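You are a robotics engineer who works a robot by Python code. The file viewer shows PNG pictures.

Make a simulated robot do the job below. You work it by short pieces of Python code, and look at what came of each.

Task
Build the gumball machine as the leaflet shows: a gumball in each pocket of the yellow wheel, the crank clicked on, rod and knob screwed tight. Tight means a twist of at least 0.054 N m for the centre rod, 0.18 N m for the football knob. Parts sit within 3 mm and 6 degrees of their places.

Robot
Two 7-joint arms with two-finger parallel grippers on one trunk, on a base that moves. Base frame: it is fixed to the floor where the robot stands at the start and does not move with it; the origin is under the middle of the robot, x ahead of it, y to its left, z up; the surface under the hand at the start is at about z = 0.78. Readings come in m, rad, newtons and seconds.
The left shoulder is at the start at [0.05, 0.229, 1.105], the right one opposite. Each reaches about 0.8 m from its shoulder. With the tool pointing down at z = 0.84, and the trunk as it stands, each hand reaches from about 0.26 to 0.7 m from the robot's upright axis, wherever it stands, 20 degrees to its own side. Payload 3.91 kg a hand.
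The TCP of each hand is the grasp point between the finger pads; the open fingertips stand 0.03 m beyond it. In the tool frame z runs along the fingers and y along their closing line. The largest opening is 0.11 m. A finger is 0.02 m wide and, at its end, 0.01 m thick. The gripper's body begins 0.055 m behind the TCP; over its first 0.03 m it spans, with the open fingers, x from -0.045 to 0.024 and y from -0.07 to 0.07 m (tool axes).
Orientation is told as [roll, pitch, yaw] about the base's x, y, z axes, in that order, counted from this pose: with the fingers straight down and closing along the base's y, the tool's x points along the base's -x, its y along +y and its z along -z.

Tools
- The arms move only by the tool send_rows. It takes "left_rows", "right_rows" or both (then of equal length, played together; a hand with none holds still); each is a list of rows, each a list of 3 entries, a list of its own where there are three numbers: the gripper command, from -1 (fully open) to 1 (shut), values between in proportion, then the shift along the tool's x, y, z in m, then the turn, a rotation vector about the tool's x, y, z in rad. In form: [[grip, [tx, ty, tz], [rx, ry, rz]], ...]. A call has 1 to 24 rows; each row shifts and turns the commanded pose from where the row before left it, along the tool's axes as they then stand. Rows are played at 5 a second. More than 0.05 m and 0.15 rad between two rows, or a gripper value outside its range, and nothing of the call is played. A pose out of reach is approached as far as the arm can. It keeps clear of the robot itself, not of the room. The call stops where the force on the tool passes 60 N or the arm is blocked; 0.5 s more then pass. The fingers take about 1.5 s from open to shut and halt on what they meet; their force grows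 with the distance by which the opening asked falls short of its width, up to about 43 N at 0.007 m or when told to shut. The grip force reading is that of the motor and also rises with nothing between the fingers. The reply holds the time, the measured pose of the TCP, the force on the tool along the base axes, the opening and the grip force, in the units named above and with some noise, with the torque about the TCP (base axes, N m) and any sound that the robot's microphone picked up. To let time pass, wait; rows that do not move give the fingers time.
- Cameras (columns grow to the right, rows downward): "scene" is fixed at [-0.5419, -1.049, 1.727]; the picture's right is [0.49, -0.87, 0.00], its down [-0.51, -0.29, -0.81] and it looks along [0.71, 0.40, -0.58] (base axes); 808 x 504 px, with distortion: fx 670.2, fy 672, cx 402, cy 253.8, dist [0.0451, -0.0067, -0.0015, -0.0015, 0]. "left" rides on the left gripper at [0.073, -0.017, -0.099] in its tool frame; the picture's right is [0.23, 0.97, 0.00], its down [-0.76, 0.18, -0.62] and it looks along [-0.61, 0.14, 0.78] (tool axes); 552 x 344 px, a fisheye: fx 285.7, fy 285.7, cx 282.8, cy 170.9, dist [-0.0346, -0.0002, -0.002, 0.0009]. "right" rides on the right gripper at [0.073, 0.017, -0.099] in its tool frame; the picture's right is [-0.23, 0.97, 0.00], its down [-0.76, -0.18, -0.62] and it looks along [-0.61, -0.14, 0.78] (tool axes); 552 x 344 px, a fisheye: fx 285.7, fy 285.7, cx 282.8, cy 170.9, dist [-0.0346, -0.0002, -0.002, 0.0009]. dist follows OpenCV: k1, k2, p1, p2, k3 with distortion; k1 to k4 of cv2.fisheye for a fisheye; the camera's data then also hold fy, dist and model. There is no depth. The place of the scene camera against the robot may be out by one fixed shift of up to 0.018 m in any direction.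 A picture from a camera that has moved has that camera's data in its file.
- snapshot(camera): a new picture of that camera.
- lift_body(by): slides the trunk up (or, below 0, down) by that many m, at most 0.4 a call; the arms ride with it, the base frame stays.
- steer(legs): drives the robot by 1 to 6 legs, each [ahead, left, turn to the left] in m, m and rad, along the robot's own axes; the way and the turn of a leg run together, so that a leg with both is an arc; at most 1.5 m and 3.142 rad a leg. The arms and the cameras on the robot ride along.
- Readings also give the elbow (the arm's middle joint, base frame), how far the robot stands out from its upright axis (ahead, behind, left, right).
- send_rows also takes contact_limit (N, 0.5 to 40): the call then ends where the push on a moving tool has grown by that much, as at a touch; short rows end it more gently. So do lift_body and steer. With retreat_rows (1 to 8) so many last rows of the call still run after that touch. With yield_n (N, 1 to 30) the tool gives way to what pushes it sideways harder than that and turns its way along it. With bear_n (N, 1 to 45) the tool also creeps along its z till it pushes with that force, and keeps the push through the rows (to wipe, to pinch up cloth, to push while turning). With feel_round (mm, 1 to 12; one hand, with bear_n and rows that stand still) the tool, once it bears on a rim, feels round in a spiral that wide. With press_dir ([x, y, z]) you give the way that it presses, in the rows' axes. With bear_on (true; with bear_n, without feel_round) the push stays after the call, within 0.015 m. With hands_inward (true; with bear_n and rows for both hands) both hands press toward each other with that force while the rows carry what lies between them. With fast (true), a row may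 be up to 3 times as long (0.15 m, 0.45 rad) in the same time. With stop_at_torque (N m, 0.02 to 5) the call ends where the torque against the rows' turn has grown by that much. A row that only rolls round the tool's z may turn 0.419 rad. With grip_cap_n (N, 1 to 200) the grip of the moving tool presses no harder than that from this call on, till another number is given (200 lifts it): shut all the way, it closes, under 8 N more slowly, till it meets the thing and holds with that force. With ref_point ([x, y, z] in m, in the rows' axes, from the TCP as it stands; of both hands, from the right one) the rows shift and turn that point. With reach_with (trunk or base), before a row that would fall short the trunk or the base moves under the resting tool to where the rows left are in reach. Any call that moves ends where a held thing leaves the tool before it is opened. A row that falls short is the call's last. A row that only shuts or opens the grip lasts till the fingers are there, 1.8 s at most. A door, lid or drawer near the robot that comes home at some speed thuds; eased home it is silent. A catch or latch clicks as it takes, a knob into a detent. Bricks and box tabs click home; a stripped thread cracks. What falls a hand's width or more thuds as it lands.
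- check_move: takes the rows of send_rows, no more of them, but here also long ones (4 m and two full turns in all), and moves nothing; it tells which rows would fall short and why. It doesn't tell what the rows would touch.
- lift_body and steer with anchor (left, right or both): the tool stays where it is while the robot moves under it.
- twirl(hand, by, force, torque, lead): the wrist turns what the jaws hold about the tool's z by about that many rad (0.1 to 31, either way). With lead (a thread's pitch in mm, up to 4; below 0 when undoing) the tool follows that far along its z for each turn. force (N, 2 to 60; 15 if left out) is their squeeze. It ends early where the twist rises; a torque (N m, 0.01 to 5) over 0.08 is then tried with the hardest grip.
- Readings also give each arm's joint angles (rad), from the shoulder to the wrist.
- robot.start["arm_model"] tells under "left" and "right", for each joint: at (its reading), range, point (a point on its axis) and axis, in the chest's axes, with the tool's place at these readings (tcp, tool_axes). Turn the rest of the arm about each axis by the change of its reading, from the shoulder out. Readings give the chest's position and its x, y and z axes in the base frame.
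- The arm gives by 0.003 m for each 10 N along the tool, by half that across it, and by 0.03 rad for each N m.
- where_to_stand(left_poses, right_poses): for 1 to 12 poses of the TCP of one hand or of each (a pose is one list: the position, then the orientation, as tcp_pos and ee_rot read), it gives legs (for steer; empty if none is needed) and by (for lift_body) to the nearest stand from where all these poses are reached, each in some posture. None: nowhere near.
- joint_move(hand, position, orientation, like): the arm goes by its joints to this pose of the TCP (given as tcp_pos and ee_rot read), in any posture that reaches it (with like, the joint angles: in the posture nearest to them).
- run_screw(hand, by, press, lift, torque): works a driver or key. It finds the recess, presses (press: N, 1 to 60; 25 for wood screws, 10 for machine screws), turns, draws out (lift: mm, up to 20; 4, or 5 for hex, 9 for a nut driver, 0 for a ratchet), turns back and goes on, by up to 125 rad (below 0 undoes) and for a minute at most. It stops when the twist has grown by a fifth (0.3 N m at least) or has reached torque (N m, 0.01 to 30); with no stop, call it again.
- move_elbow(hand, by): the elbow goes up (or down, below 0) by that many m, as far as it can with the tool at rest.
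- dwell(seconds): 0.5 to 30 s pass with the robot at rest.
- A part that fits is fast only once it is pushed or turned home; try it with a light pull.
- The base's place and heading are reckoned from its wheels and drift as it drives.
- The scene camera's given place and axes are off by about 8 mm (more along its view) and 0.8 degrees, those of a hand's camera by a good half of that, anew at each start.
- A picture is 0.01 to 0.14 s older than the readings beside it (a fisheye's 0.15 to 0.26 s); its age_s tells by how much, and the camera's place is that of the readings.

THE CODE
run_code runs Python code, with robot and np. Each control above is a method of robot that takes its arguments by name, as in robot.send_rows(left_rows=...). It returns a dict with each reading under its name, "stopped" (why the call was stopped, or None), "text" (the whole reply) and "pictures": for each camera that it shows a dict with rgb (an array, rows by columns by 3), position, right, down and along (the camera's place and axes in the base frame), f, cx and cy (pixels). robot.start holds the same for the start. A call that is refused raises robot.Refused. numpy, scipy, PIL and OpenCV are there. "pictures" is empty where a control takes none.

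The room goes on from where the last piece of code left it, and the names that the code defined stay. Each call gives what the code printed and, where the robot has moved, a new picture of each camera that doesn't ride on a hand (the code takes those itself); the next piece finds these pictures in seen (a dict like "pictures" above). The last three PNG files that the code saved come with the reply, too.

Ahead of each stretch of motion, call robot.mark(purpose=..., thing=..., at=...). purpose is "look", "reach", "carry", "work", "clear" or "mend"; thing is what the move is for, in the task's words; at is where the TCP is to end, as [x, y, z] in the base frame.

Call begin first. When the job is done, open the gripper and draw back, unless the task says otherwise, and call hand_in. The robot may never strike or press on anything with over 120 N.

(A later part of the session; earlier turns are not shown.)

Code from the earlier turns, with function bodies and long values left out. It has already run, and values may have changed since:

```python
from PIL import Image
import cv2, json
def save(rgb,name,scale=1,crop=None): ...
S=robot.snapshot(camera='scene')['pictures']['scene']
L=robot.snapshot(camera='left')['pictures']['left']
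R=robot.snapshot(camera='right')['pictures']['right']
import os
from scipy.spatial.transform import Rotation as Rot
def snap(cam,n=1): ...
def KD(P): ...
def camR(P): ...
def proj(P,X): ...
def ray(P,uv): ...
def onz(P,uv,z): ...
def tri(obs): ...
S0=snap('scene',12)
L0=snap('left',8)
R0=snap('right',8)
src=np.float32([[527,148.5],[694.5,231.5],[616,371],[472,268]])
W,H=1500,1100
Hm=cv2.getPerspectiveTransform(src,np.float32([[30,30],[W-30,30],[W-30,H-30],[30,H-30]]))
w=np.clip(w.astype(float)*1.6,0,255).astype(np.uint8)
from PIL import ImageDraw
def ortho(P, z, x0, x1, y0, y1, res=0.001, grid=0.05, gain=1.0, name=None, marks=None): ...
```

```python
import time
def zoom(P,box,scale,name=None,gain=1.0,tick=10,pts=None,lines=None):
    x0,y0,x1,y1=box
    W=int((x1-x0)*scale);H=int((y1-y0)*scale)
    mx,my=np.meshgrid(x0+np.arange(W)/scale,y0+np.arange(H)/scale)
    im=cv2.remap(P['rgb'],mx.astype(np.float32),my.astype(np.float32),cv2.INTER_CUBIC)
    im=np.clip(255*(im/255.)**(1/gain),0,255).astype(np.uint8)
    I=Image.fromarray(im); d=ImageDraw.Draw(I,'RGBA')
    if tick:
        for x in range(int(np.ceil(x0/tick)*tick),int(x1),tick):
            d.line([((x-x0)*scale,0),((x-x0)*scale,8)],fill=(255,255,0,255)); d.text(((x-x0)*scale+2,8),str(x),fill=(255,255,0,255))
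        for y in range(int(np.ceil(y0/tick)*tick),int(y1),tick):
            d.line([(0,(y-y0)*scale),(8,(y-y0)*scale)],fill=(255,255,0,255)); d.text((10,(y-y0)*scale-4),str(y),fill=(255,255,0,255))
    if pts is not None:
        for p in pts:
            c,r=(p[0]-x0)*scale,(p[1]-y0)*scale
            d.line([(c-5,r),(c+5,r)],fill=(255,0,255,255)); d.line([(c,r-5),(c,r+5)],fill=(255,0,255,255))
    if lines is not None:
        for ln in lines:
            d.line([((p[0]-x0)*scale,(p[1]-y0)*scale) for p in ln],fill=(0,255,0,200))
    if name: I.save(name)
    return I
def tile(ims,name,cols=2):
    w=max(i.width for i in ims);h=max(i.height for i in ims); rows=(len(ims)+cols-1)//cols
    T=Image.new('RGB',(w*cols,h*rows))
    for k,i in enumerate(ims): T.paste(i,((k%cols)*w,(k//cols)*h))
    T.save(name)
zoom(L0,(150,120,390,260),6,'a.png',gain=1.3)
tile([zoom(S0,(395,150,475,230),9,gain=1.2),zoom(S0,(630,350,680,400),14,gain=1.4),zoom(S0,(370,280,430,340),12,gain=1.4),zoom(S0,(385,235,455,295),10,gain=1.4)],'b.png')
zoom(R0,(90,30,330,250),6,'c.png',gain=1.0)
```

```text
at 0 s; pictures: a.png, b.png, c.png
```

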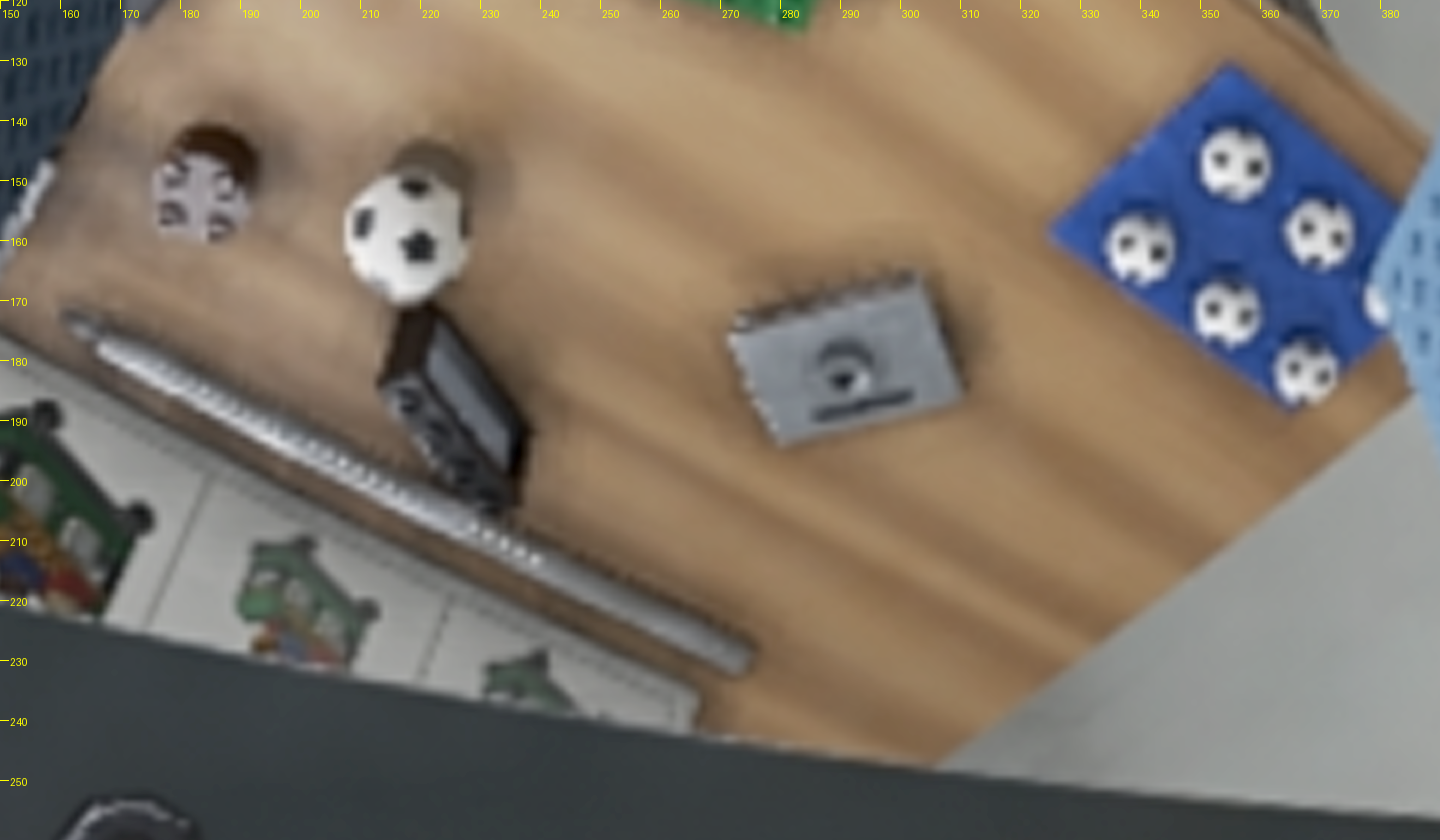

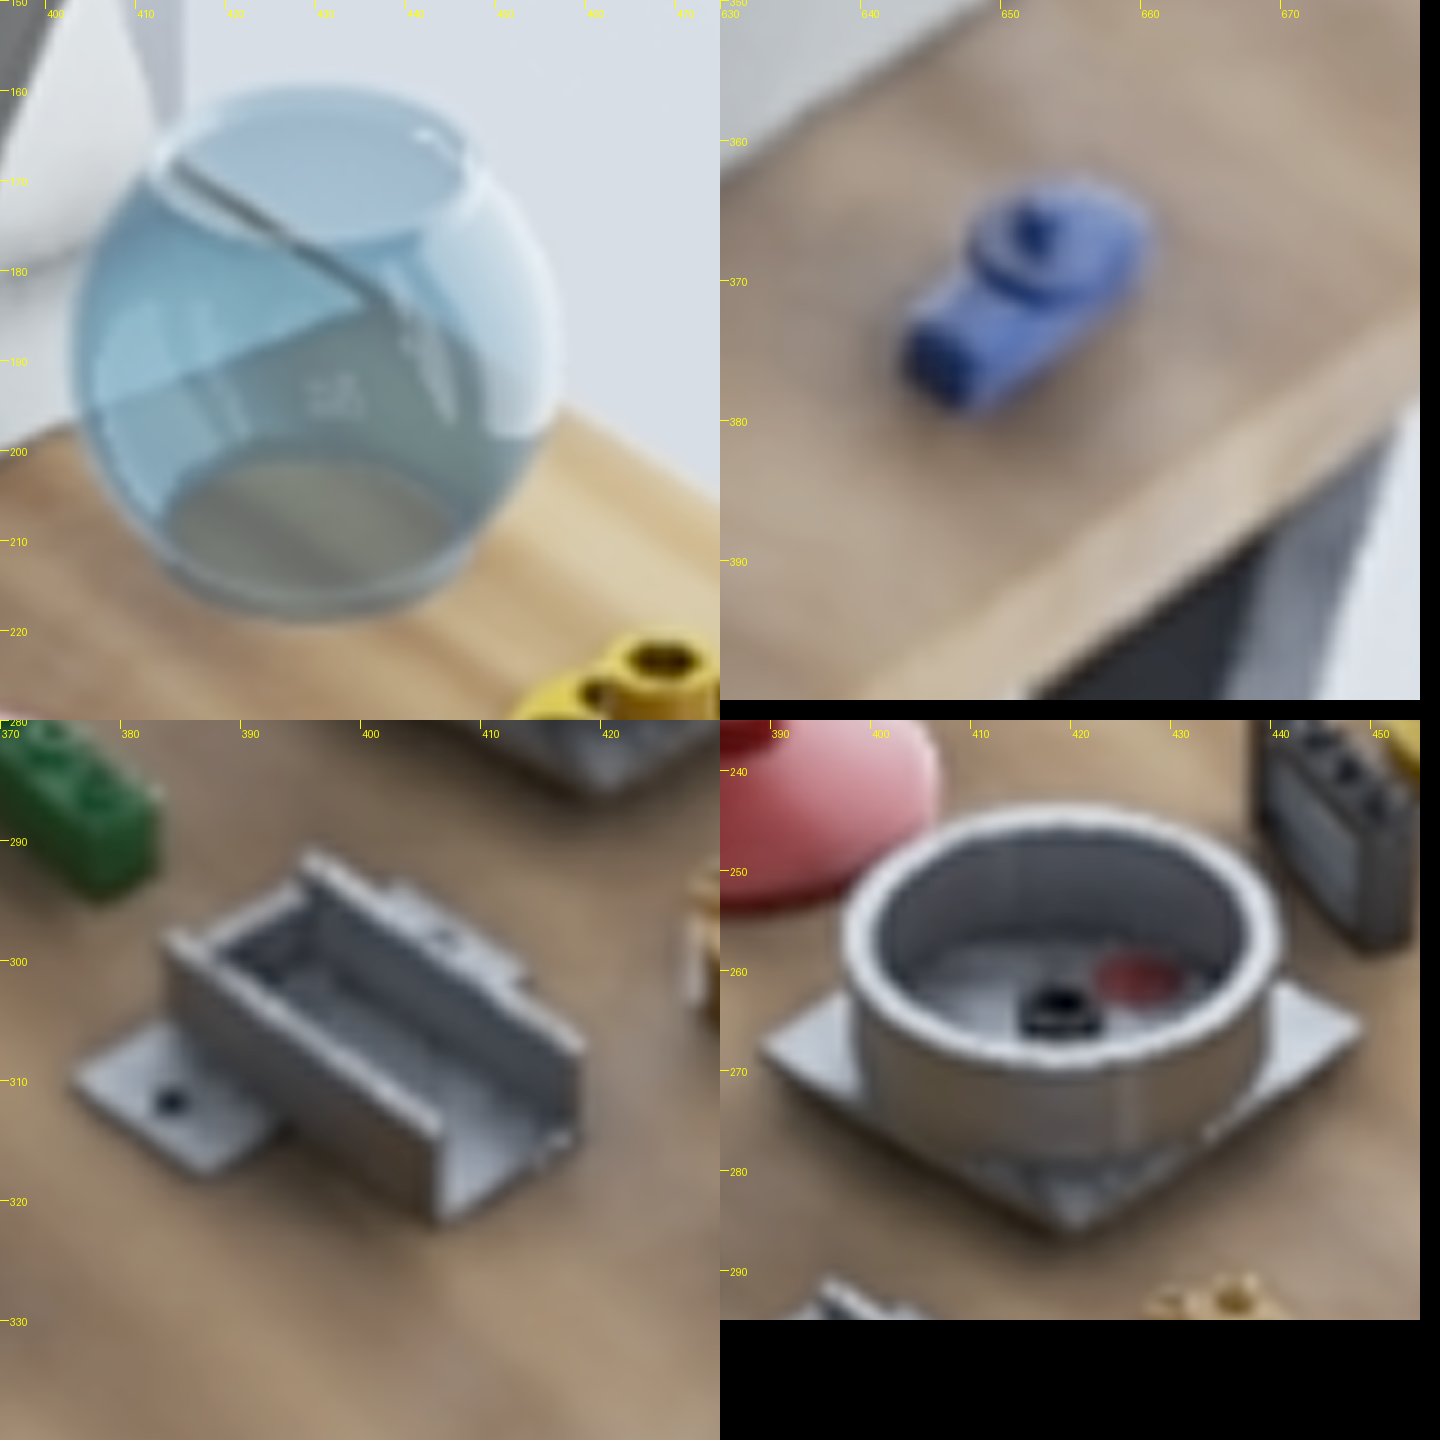

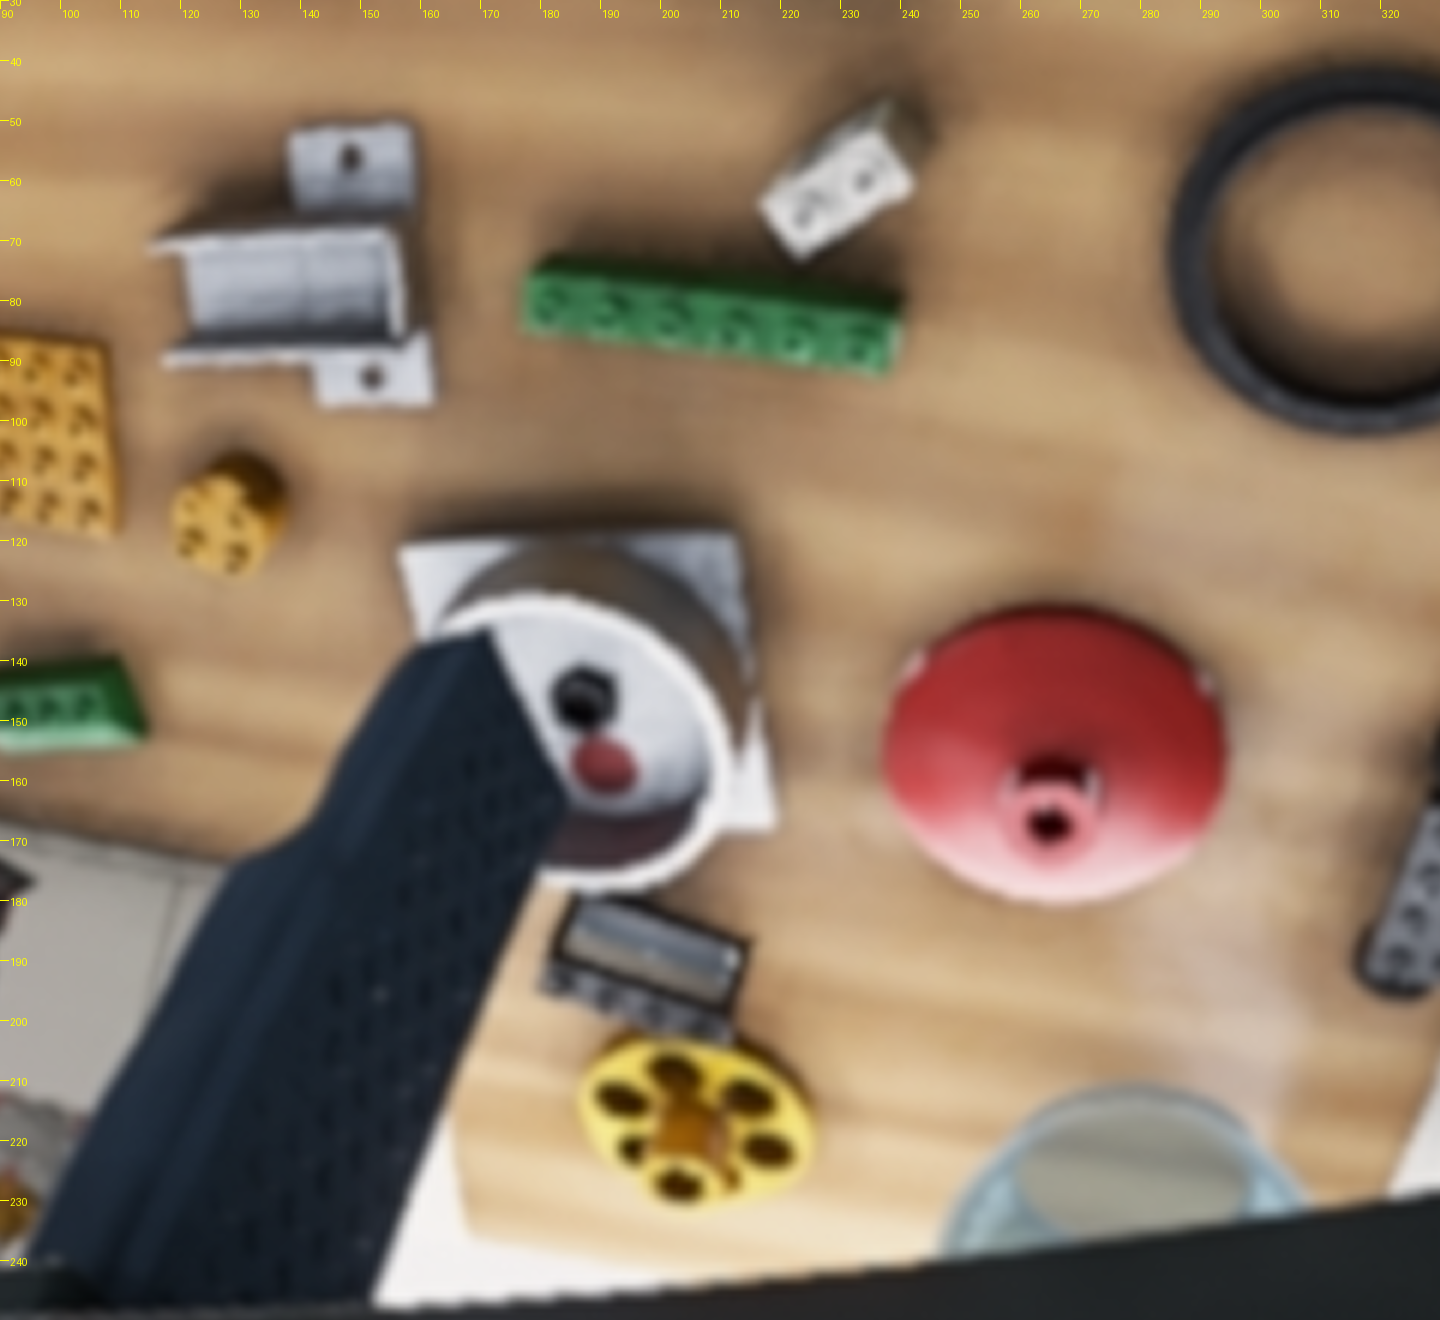

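```python
R0m=np.diag([-1.,1.,-1.])
def rpy2R(r): return Rot.from_euler('xyz',r).as_matrix()@R0m
def R2rpy(R): return Rot.from_matrix(R@R0m).as_euler('xyz')
def Rz(a): return Rot.from_euler('z',a,degrees=True).as_matrix()
def Ry(a): return Rot.from_euler('y',a,degrees=True).as_matrix()
def Rx(a): return Rot.from_euler('x',a,degrees=True).as_matrix()
def ori(yaw,tilt=0,roll=0):
    # heading yaw; fingers tilted forward (toward heading) by tilt; then rolled about tool z
    return Rz(yaw)@Ry(-tilt)@R0m@Rz(roll)
last=dict(robot.start)
def meas(h,r=None):
    r=r or last
    return np.array(r[h+'_tcp_pos'],float),rpy2R(r[h+'_ee_rot'])
cmd={h:list(meas(h)) for h in ('left','right')}
grip={'left':-1.,'right':-1.}
def g_of(w): return float(np.clip(1-2*w/0.11,-1,1))
def brief(r,hands=('left','right')):
    s='t=%.1f stop=%s'%(r['time_s'],r['stopped'])
    for h in hands:
        s+='\n %s p=%s rpy=%s F=%s T=%s open=%.4f gf=%.1f q=%s'%(h,np.array(r[h+'_tcp_pos']),np.round(np.degrees(r[h+'_ee_rot']),1),r[h+'_wrist_force'],r[h+'_wrist_torque'],r[h+'_opening'],r[h+'_grip_force'],np.round(r[h+'_joint angles'],2))
    print(s)
def extra(r):
    keys=('time_s','left_','right_','trunk travel','robot x','stands out','chest')
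    for l in r['text'].split('\n'):
        if l.strip() and not l.startswith(keys): print('  >',l)
def dense(p0,R0_,g0,wps,blend=0.04):
    # wps: list of (pos,R,grip); returns dense samples with rounded corners
    P=[np.array(p0,float)];Q=[R0_];G=[g0]
    for w in wps:
        P.append(np.array(w[0],float) if w[0] is not None else P[-1]);Q.append(w[1] if len(w)>1 and w[1] is not None else Q[-1]);G.append(w[2] if len(w)>2 and w[2] is not None else G[-1])
    rv=[Rot.from_matrix(Q[i].T@Q[i+1]).as_rotvec() for i in range(len(P)-1)]
    Ls=[max(np.linalg.norm(P[i+1]-P[i]),np.linalg.norm(rv[i])/3,1e-6) for i in range(len(P)-1)]
    def at(i,s): return (P[i]+(P[i+1]-P[i])*s,Q[i]@Rot.from_rotvec(rv[i]*s).as_matrix(),G[i]+(G[i+1]-G[i])*s)
    def mix(a,b,s): return (a[0]+(b[0]-a[0])*s,a[1]@Rot.from_rotvec(Rot.from_matrix(a[1].T@b[1]).as_rotvec()*s).as_matrix(),a[2]+(b[2]-a[2])*s)
    n=len(Ls); b=[0]+[min(blend,Ls[i]*0.5,Ls[i+1]*0.5) for i in range(n-1)]+[0]
    out=[]
    for i in range(n):
        s0=b[i]/Ls[i]; s1=1-b[i+1]/Ls[i]
        for s in np.linspace(s0,s1,30): out.append(at(i,s))
        if i<n-1 and b[i+1]>0:
            A=at(i,s1);B=at(i,1);C=at(i+1,b[i+1]/Ls[i+1])
            for s in np.linspace(0,1,14)[1:-1]: out.append(mix(mix(A,B,s),mix(B,C,s),s))
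    return out,mix
def plan(h,wps,v=0.04,blend=0.04,n=None,ease=True,start=None):
    st=start or (cmd[h][0],cmd[h][1],grip[h])
    D,mix=dense(st[0],st[1],st[2],wps,blend)
    ds=[max(np.linalg.norm(D[i+1][0]-D[i][0]),np.linalg.norm(Rot.from_matrix(D[i][1].T@D[i+1][1]).as_rotvec())/3,1e-9) for i in range(len(D)-1)]
    S=np.r_[0,np.cumsum(ds)]; Lt=S[-1]
    def prof(n):
        w=np.ones(n)
        if ease and n>=3: 
            w[0]=0.5; w[-1]=0.35
            if n>=5: w[-2]=0.7
        return w
    if n is None:
        n=1
        while Lt/prof(n).sum()>v: n+=1
    ss=np.cumsum(prof(n))/prof(n).sum()*Lt
    out=[]
    for s in ss:
        i=min(np.searchsorted(S,s-1e-12)-1,len(ds)-1); i=max(i,0)
        out.append(mix(D[i],D[i+1],np.clip((s-S[i])/ds[i],0,1)))
    out[-1]=D[-1]
    return out
def torows(h,poses,start=None):
    p,R=start or cmd[h]; rows=[]
    for q,Q,g in poses:
        rows.append([float(np.clip(g,-1,1)),[float(x) for x in R.T@(q-p)],[float(x) for x in Rot.from_matrix(R.T@Q).as_rotvec()]]); p,R=q,Q
    return rows
def note_reply(r):
    global last
    last=r
def resync(h):
    cmd[h]=list(meas(h))
def play(paths,quiet=False,**kw):
    n=max(len(v) for v in paths.values())
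    paths={h:list(v)+[v[-1]]*(n-len(v)) for h,v in paths.items()}
    nc=int(np.ceil(n/24)); edges=np.linspace(0,n,nc+1).round().astype(int)
    for a,b in zip(edges[:-1],edges[1:]):
        args={h+'_rows':torows(h,v[a:b]) for h,v in paths.items()}
        r=robot.send_rows(**args,**kw); note_reply(r)
        for h,v in paths.items():
            cmd[h]=[v[b-1][0].copy(),v[b-1][1].copy()]; grip[h]=v[b-1][2]
        if not quiet or r['stopped']: extra(r)
        if r['stopped']:
            for h in paths: resync(h)
            break
    if not quiet or r['stopped']:
        brief(r,paths.keys())
        for h in paths:
            p,R=meas(h); print('  err',h,np.round((p-cmd[h][0])*1000,1),np.round(np.degrees(Rot.from_matrix(R@cmd[h][1].T).as_rotvec()),2))
    return r
def go(h,wps,v=0.04,blend=0.04,n=None,ease=True,quiet=False,**kw):
    return play({h:plan(h,wps,v,blend,n,ease)},quiet=quiet,**kw)
def chk(h,wps,start=None):
    p,R=cmd[h]; poses=[]
    for w in wps:
        p=np.array(w[0],float) if w[0] is not None else p; R=w[1] if len(w)>1 and w[1] is not None else R
        poses.append((p,R,grip[h]))
    r=robot.check_move(**{h+'_rows':torows(h,poses)})
    print(r['text']); return r
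chk('right',[((0.40,-0.44,0.95),ori(-60)),((0.395,-0.50,0.88),ori(-108)),((0.395,-0.50,0.815),None),((0.395,-0.50,0.90),None),((0.51,-0.07,0.88),ori(-28.5)),((0.51,-0.07,0.82),None)])
print(robot.snapshot(camera='left').keys())
```

```text
every row is in reach
dict_keys(['stopped', 'text', 'taken', 'pictures'])
at 0 s; pictures: scene
```

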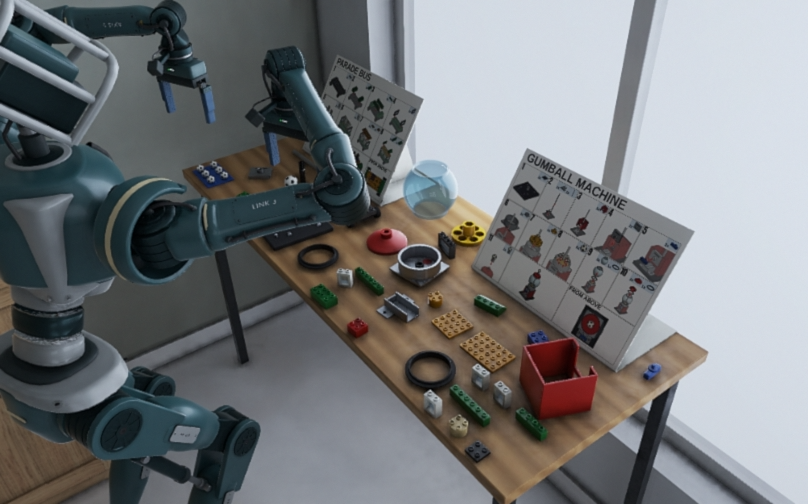

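```python
V={'S0':S0,'L0':L0,'R0':R0}
robot.mark(purpose='reach',thing='grey chute',at=[0.395,-0.495,0.815])
r=go('right',[((0.39,-0.42,0.975),ori(-58),-1)])
time.sleep(0.4)
V['R1']=snap('right',8); V['S1']=snap('scene',6)
save(V['R1']['rgb'],'a.png',2.5)
save(V['S1']['rgb'],'b.png',2)
```

```text
> right joints allow a turn about the tool's z of: [4.538, -1.222]
t=2.5 stop=None
 right p=[ 0.3908 -0.4193  0.974 ] rpy=[  0.1   0.2 -58.3] F=[-0.8, 0.7, -0.8] T=[-0.01, 0.02, 0.02] open=0.1099 gf=0.0 q=[ 1.66  1.42 -1.48  1.87 -1.5   1.74 -1.67]
  err right [ 0.8  0.7 -1. ] [ 0.26  0.02 -0.27]
at 3 s; pictures: scene, a.png, b.png
```

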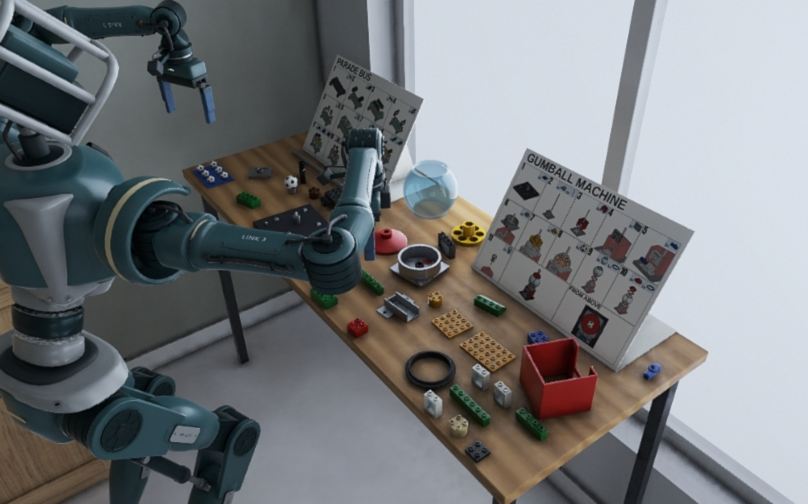

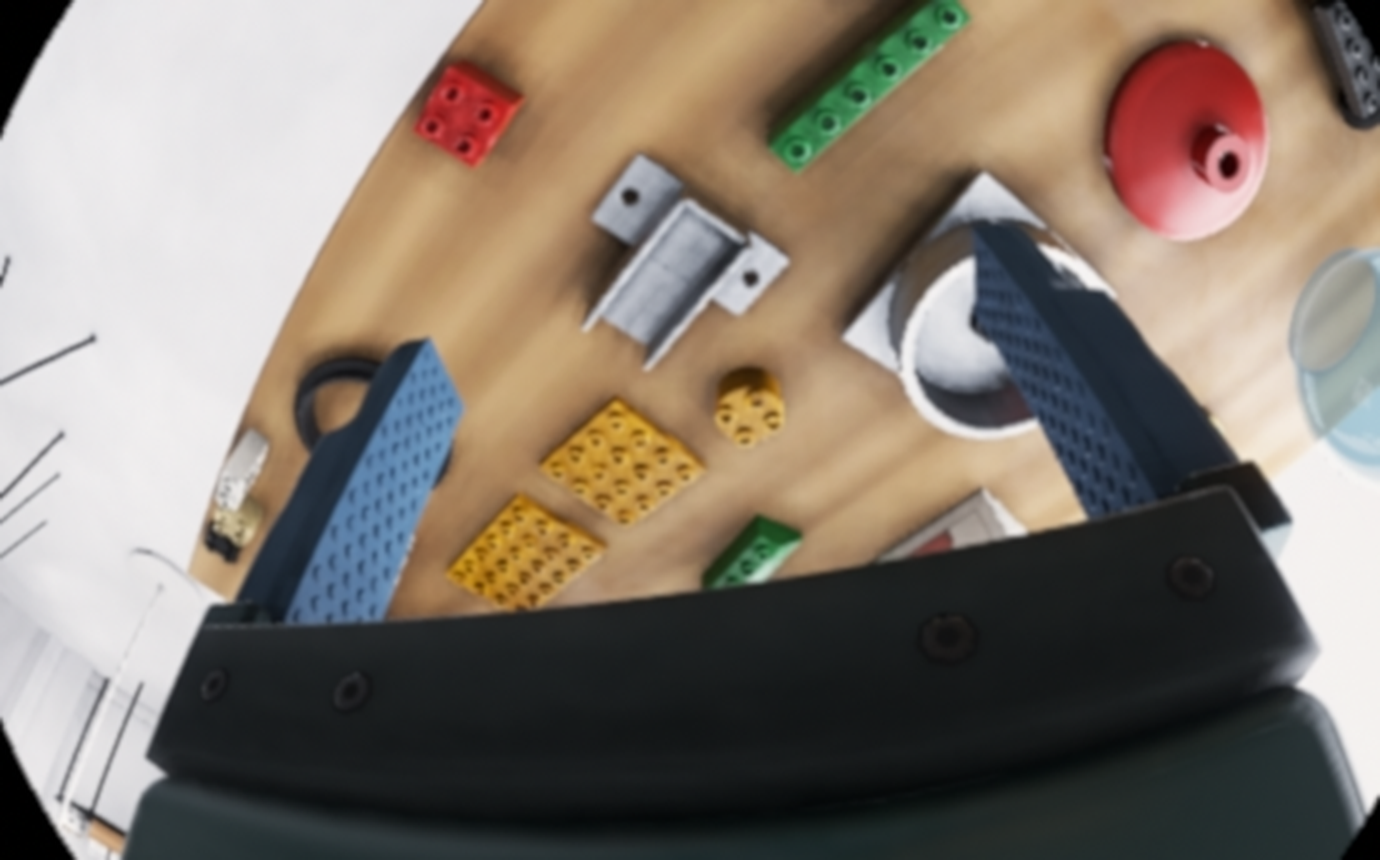

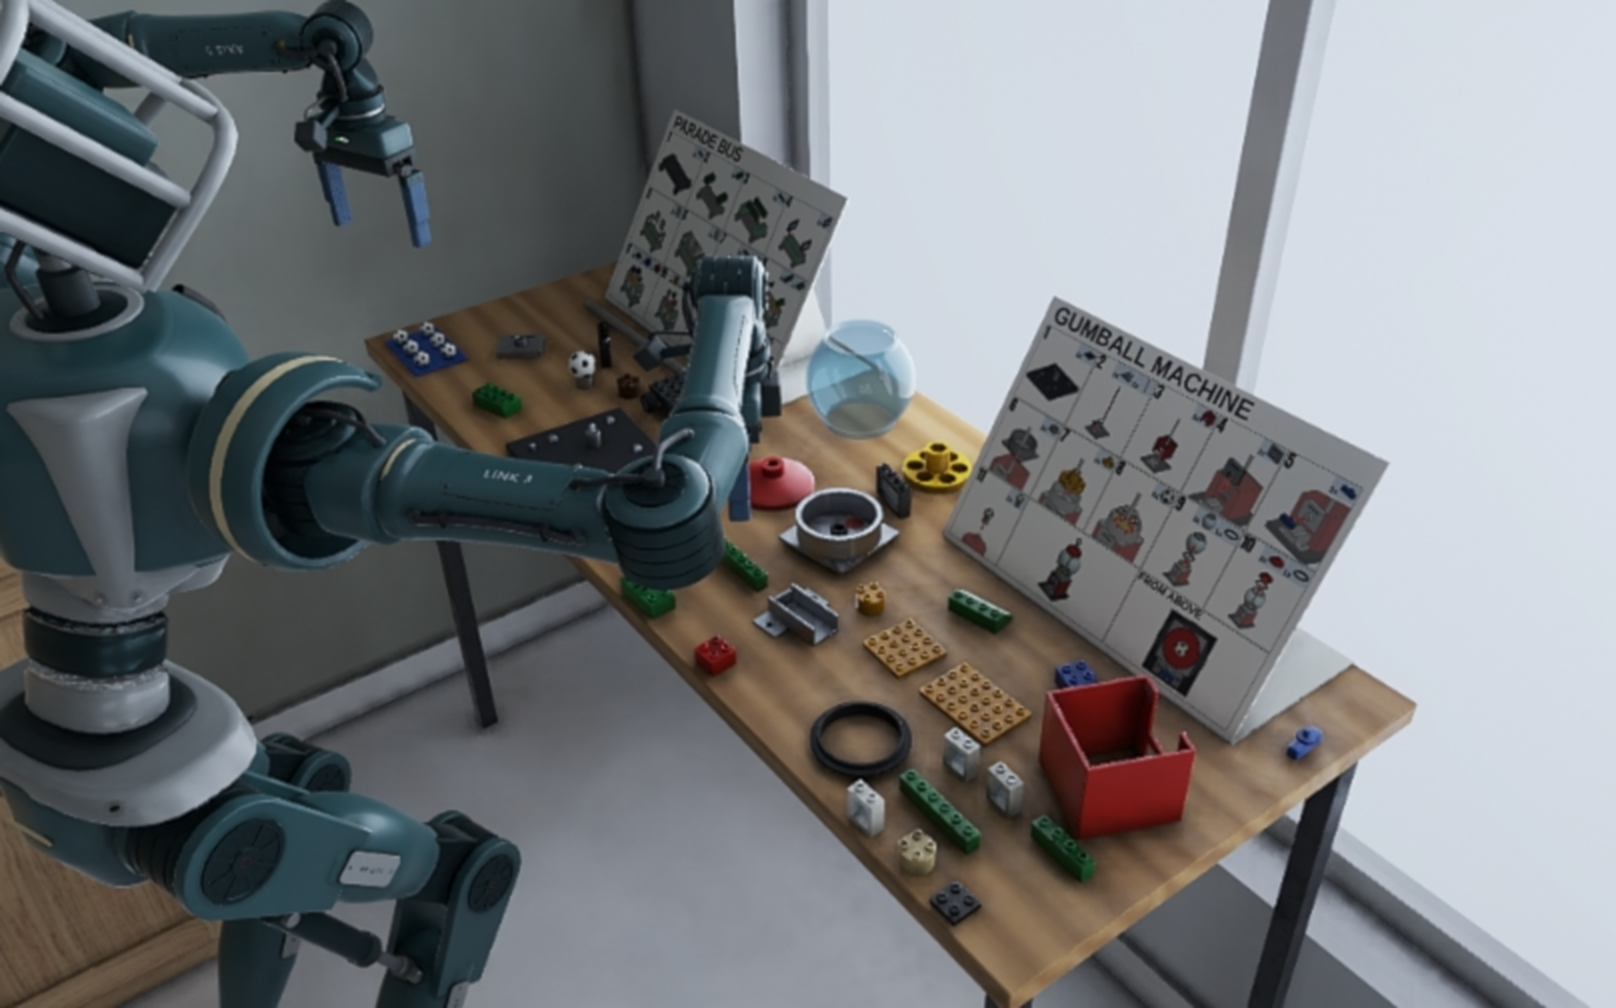

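```python
R1=V['R1']
tile([zoom(R1,(225,50,325,155),7),zoom(R0,(105,40,175,110),10)],'a.png')
def blob(P,uv,r=4,dark=True):
    g=P['rgb'].astype(float).mean(2); u,v=uv
    for it in range(4):
        x0,y0=int(round(u)),int(round(v)); k=int(np.ceil(r))+1
        xs,ys=np.meshgrid(np.arange(x0-k,x0+k+1),np.arange(y0-k,y0+k+1)); w=g[ys,xs]
        d=np.hypot(xs-u,ys-v); m=d<=r; ring=(d>r-1)&(d<=r+0.5)
        if not dark: w=-w
        th=(np.median(w[ring])*0.6+w[m].min()*0.4)
        ww=np.clip(th-w,0,None)*m
        u=(ww*xs).sum()/ww.sum(); v=(ww*ys).sum()/ww.sum()
    return np.array([u,v])
hA=[(R0,blob(R0,(148.5,56.3),3.5)),(R1,blob(R1,(252,78),5))]
hB=[(R0,blob(R0,(152,92.7),3.5)),(R1,blob(R1,(300,111),5))]
lidh=[(R0,blob(R0,(265,167),5)),(R1,blob(R1,(491,64),6))]
for o in (hA,hB,lidh): print([x[1] for x in o],tri(o))
```

```text
[array([148.3817,  56.7323]), array([251.7296,  78.3039])] (array([ 0.3665, -0.4496,  0.8044]), [array([0.9, 0.6]), array([-1.7,  0.5])])
[array([151.9843,  92.9258]), array([299.8166, 110.9032])] (array([ 0.4222, -0.4645,  0.8129]), [array([0.6, 0.8]), array([-1.6, -0.2])])
[array([264.91  , 167.6316]), array([491.1157,  65.7282])] (array([ 0.5868, -0.3259,  0.8343]), [array([-0. ,  0.2]), array([-0.2, -0.2])])
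at 3 s; pictures: a.png
```

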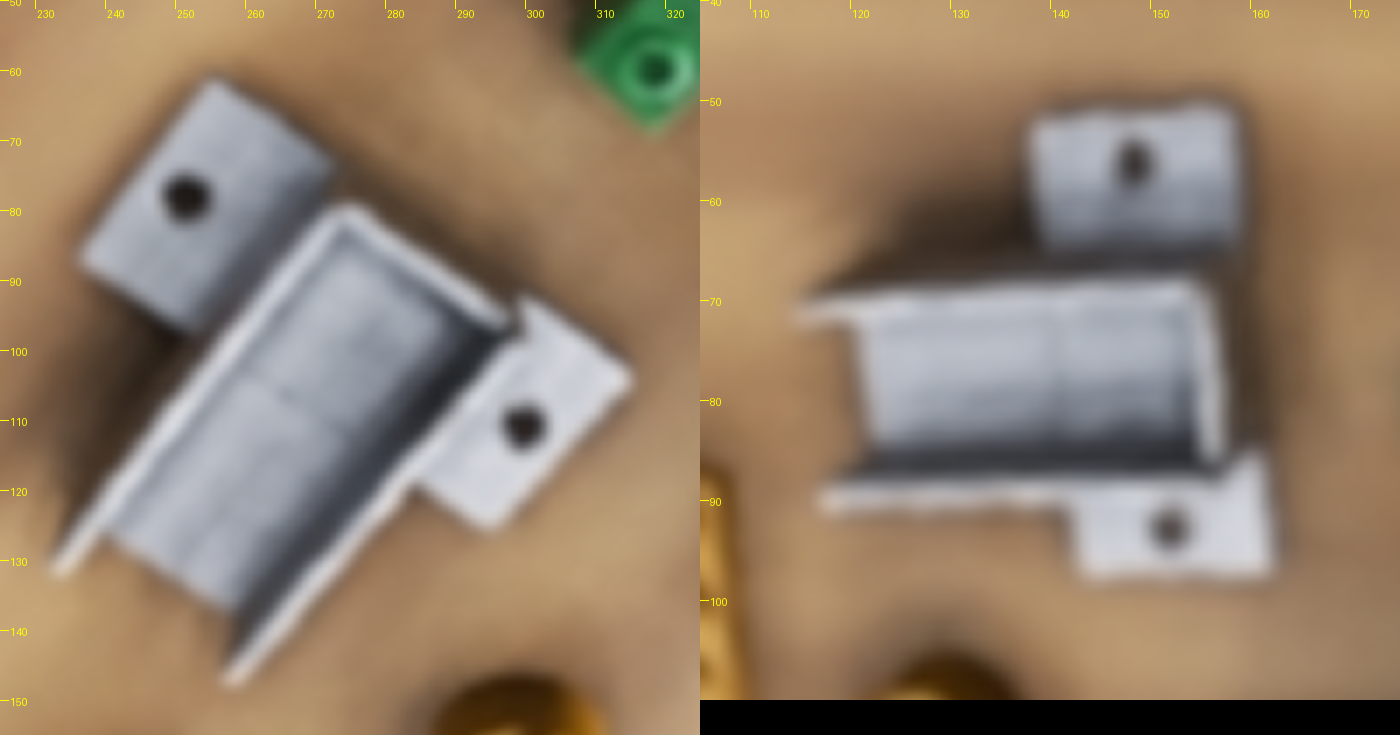

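```python
r=go('right',[((0.392,-0.490,0.885),ori(-107),g_of(0.06))])
time.sleep(0.4)
V['R2']=R2=snap('right',10); V['S2']=snap('scene',6)
zoom(R2,(0,0,552,344),2.7,'a.png',tick=20)
zoom(R1,(0,0,552,344),2.7,'b.png',tick=20)
zoom(R0,(0,0,552,344),2.7,'c.png',tick=20)
```

```text
> right joints allow a turn about the tool's z of: [4.014, -1.92]
t=5.0 stop=None
 right p=[ 0.3937 -0.49    0.8855] rpy=[   0.    -0.1 -107. ] F=[0.7, 0.1, -0.4] T=[0.03, 0.0, 0.02] open=0.0595 gf=0.0 q=[ 1.47  1.48 -1.56  1.7  -1.59  1.49 -1.05]
  err right [1.7 0.  0.5] [-0.11  0.03 -0.03]
at 5 s; pictures: scene, a.png, b.png, c.png
```

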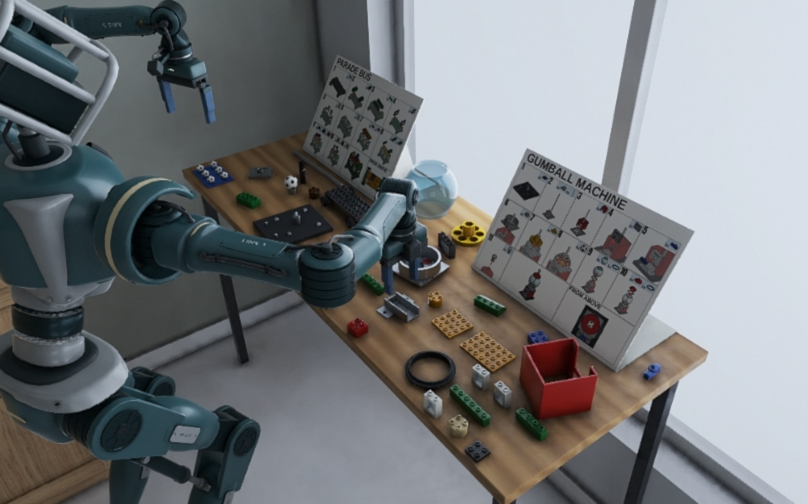

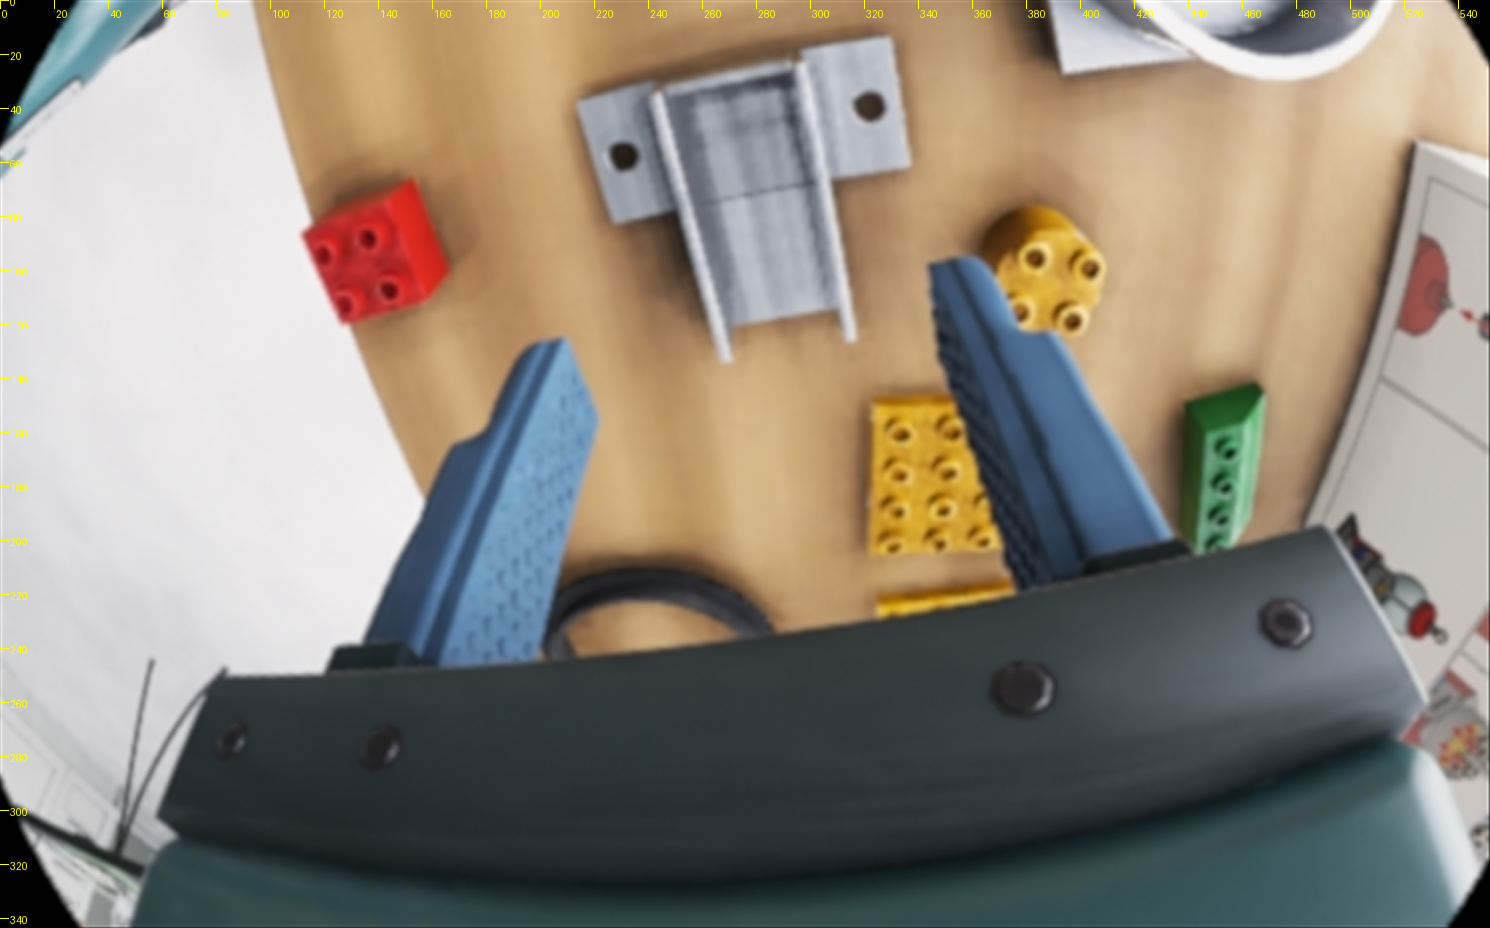

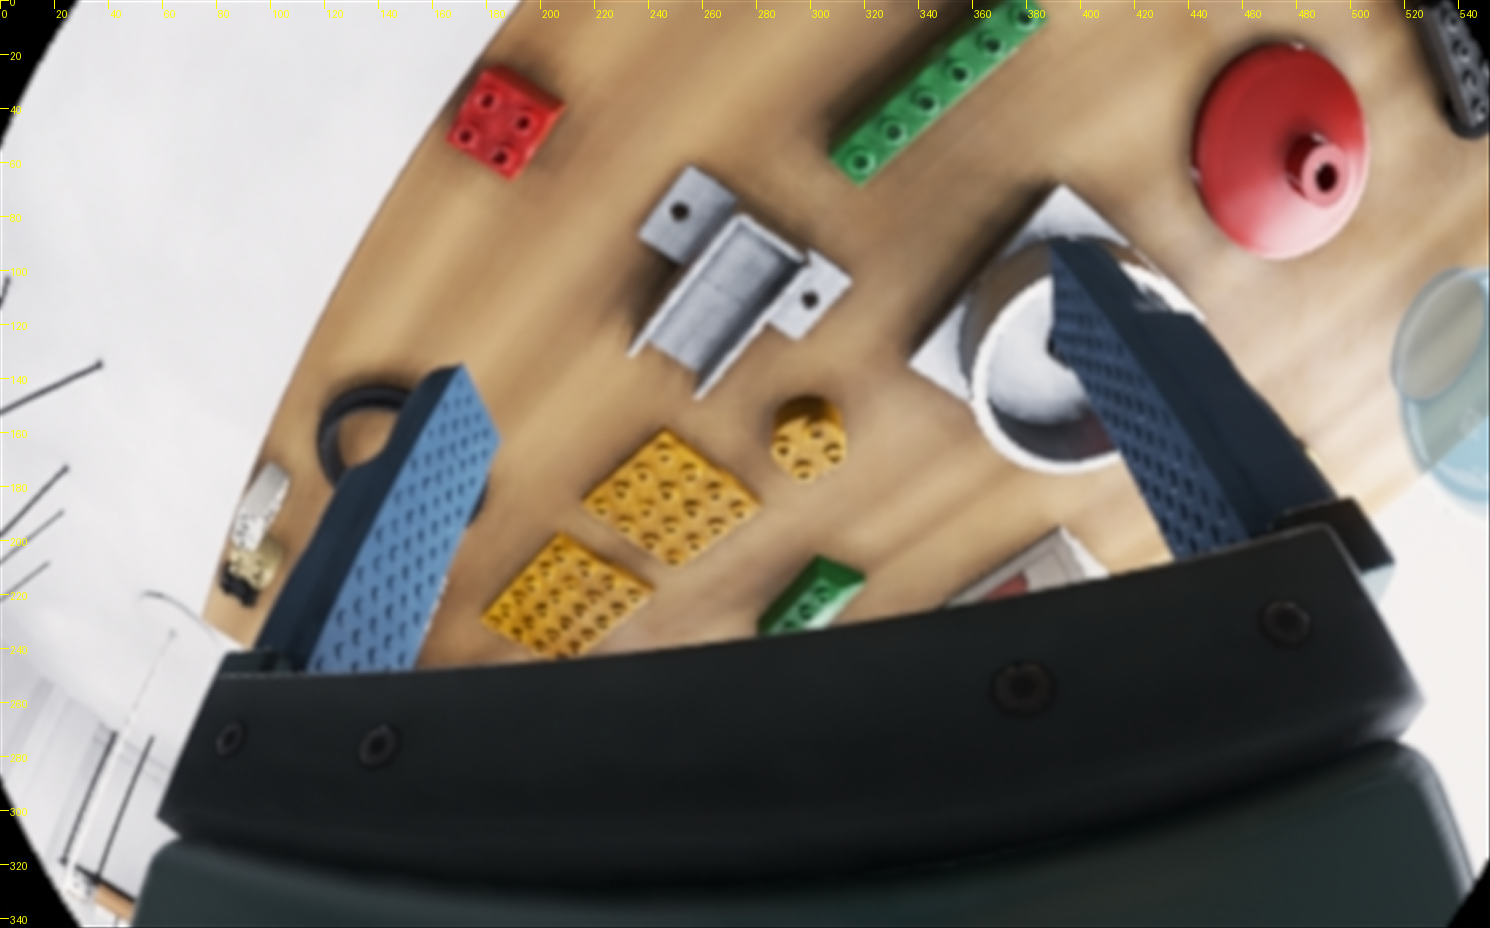

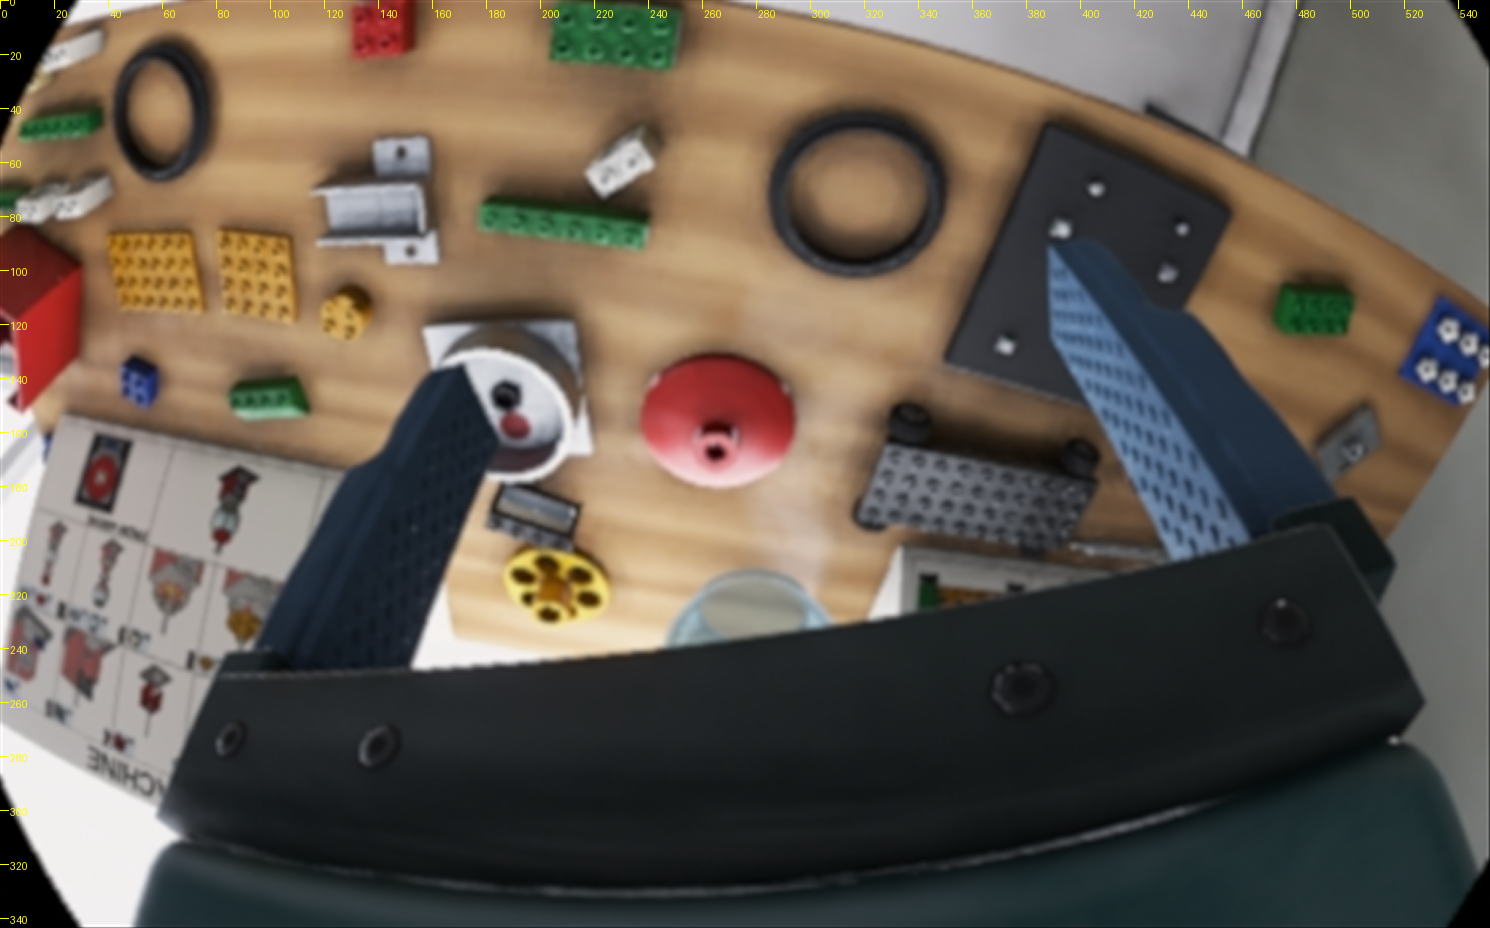

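```python
S2=V['S2']
zoom(R2,(100,0,420,210),5,'a.png',tick=10)
zoom(S2,(240,170,420,300),9,'b.png',tick=10,gain=1.4)
zoom(L0,(0,0,250,150),6.4,'c.png',tick=10,gain=1.2)
```

```text
at 5 s; pictures: a.png, b.png, c.png
```

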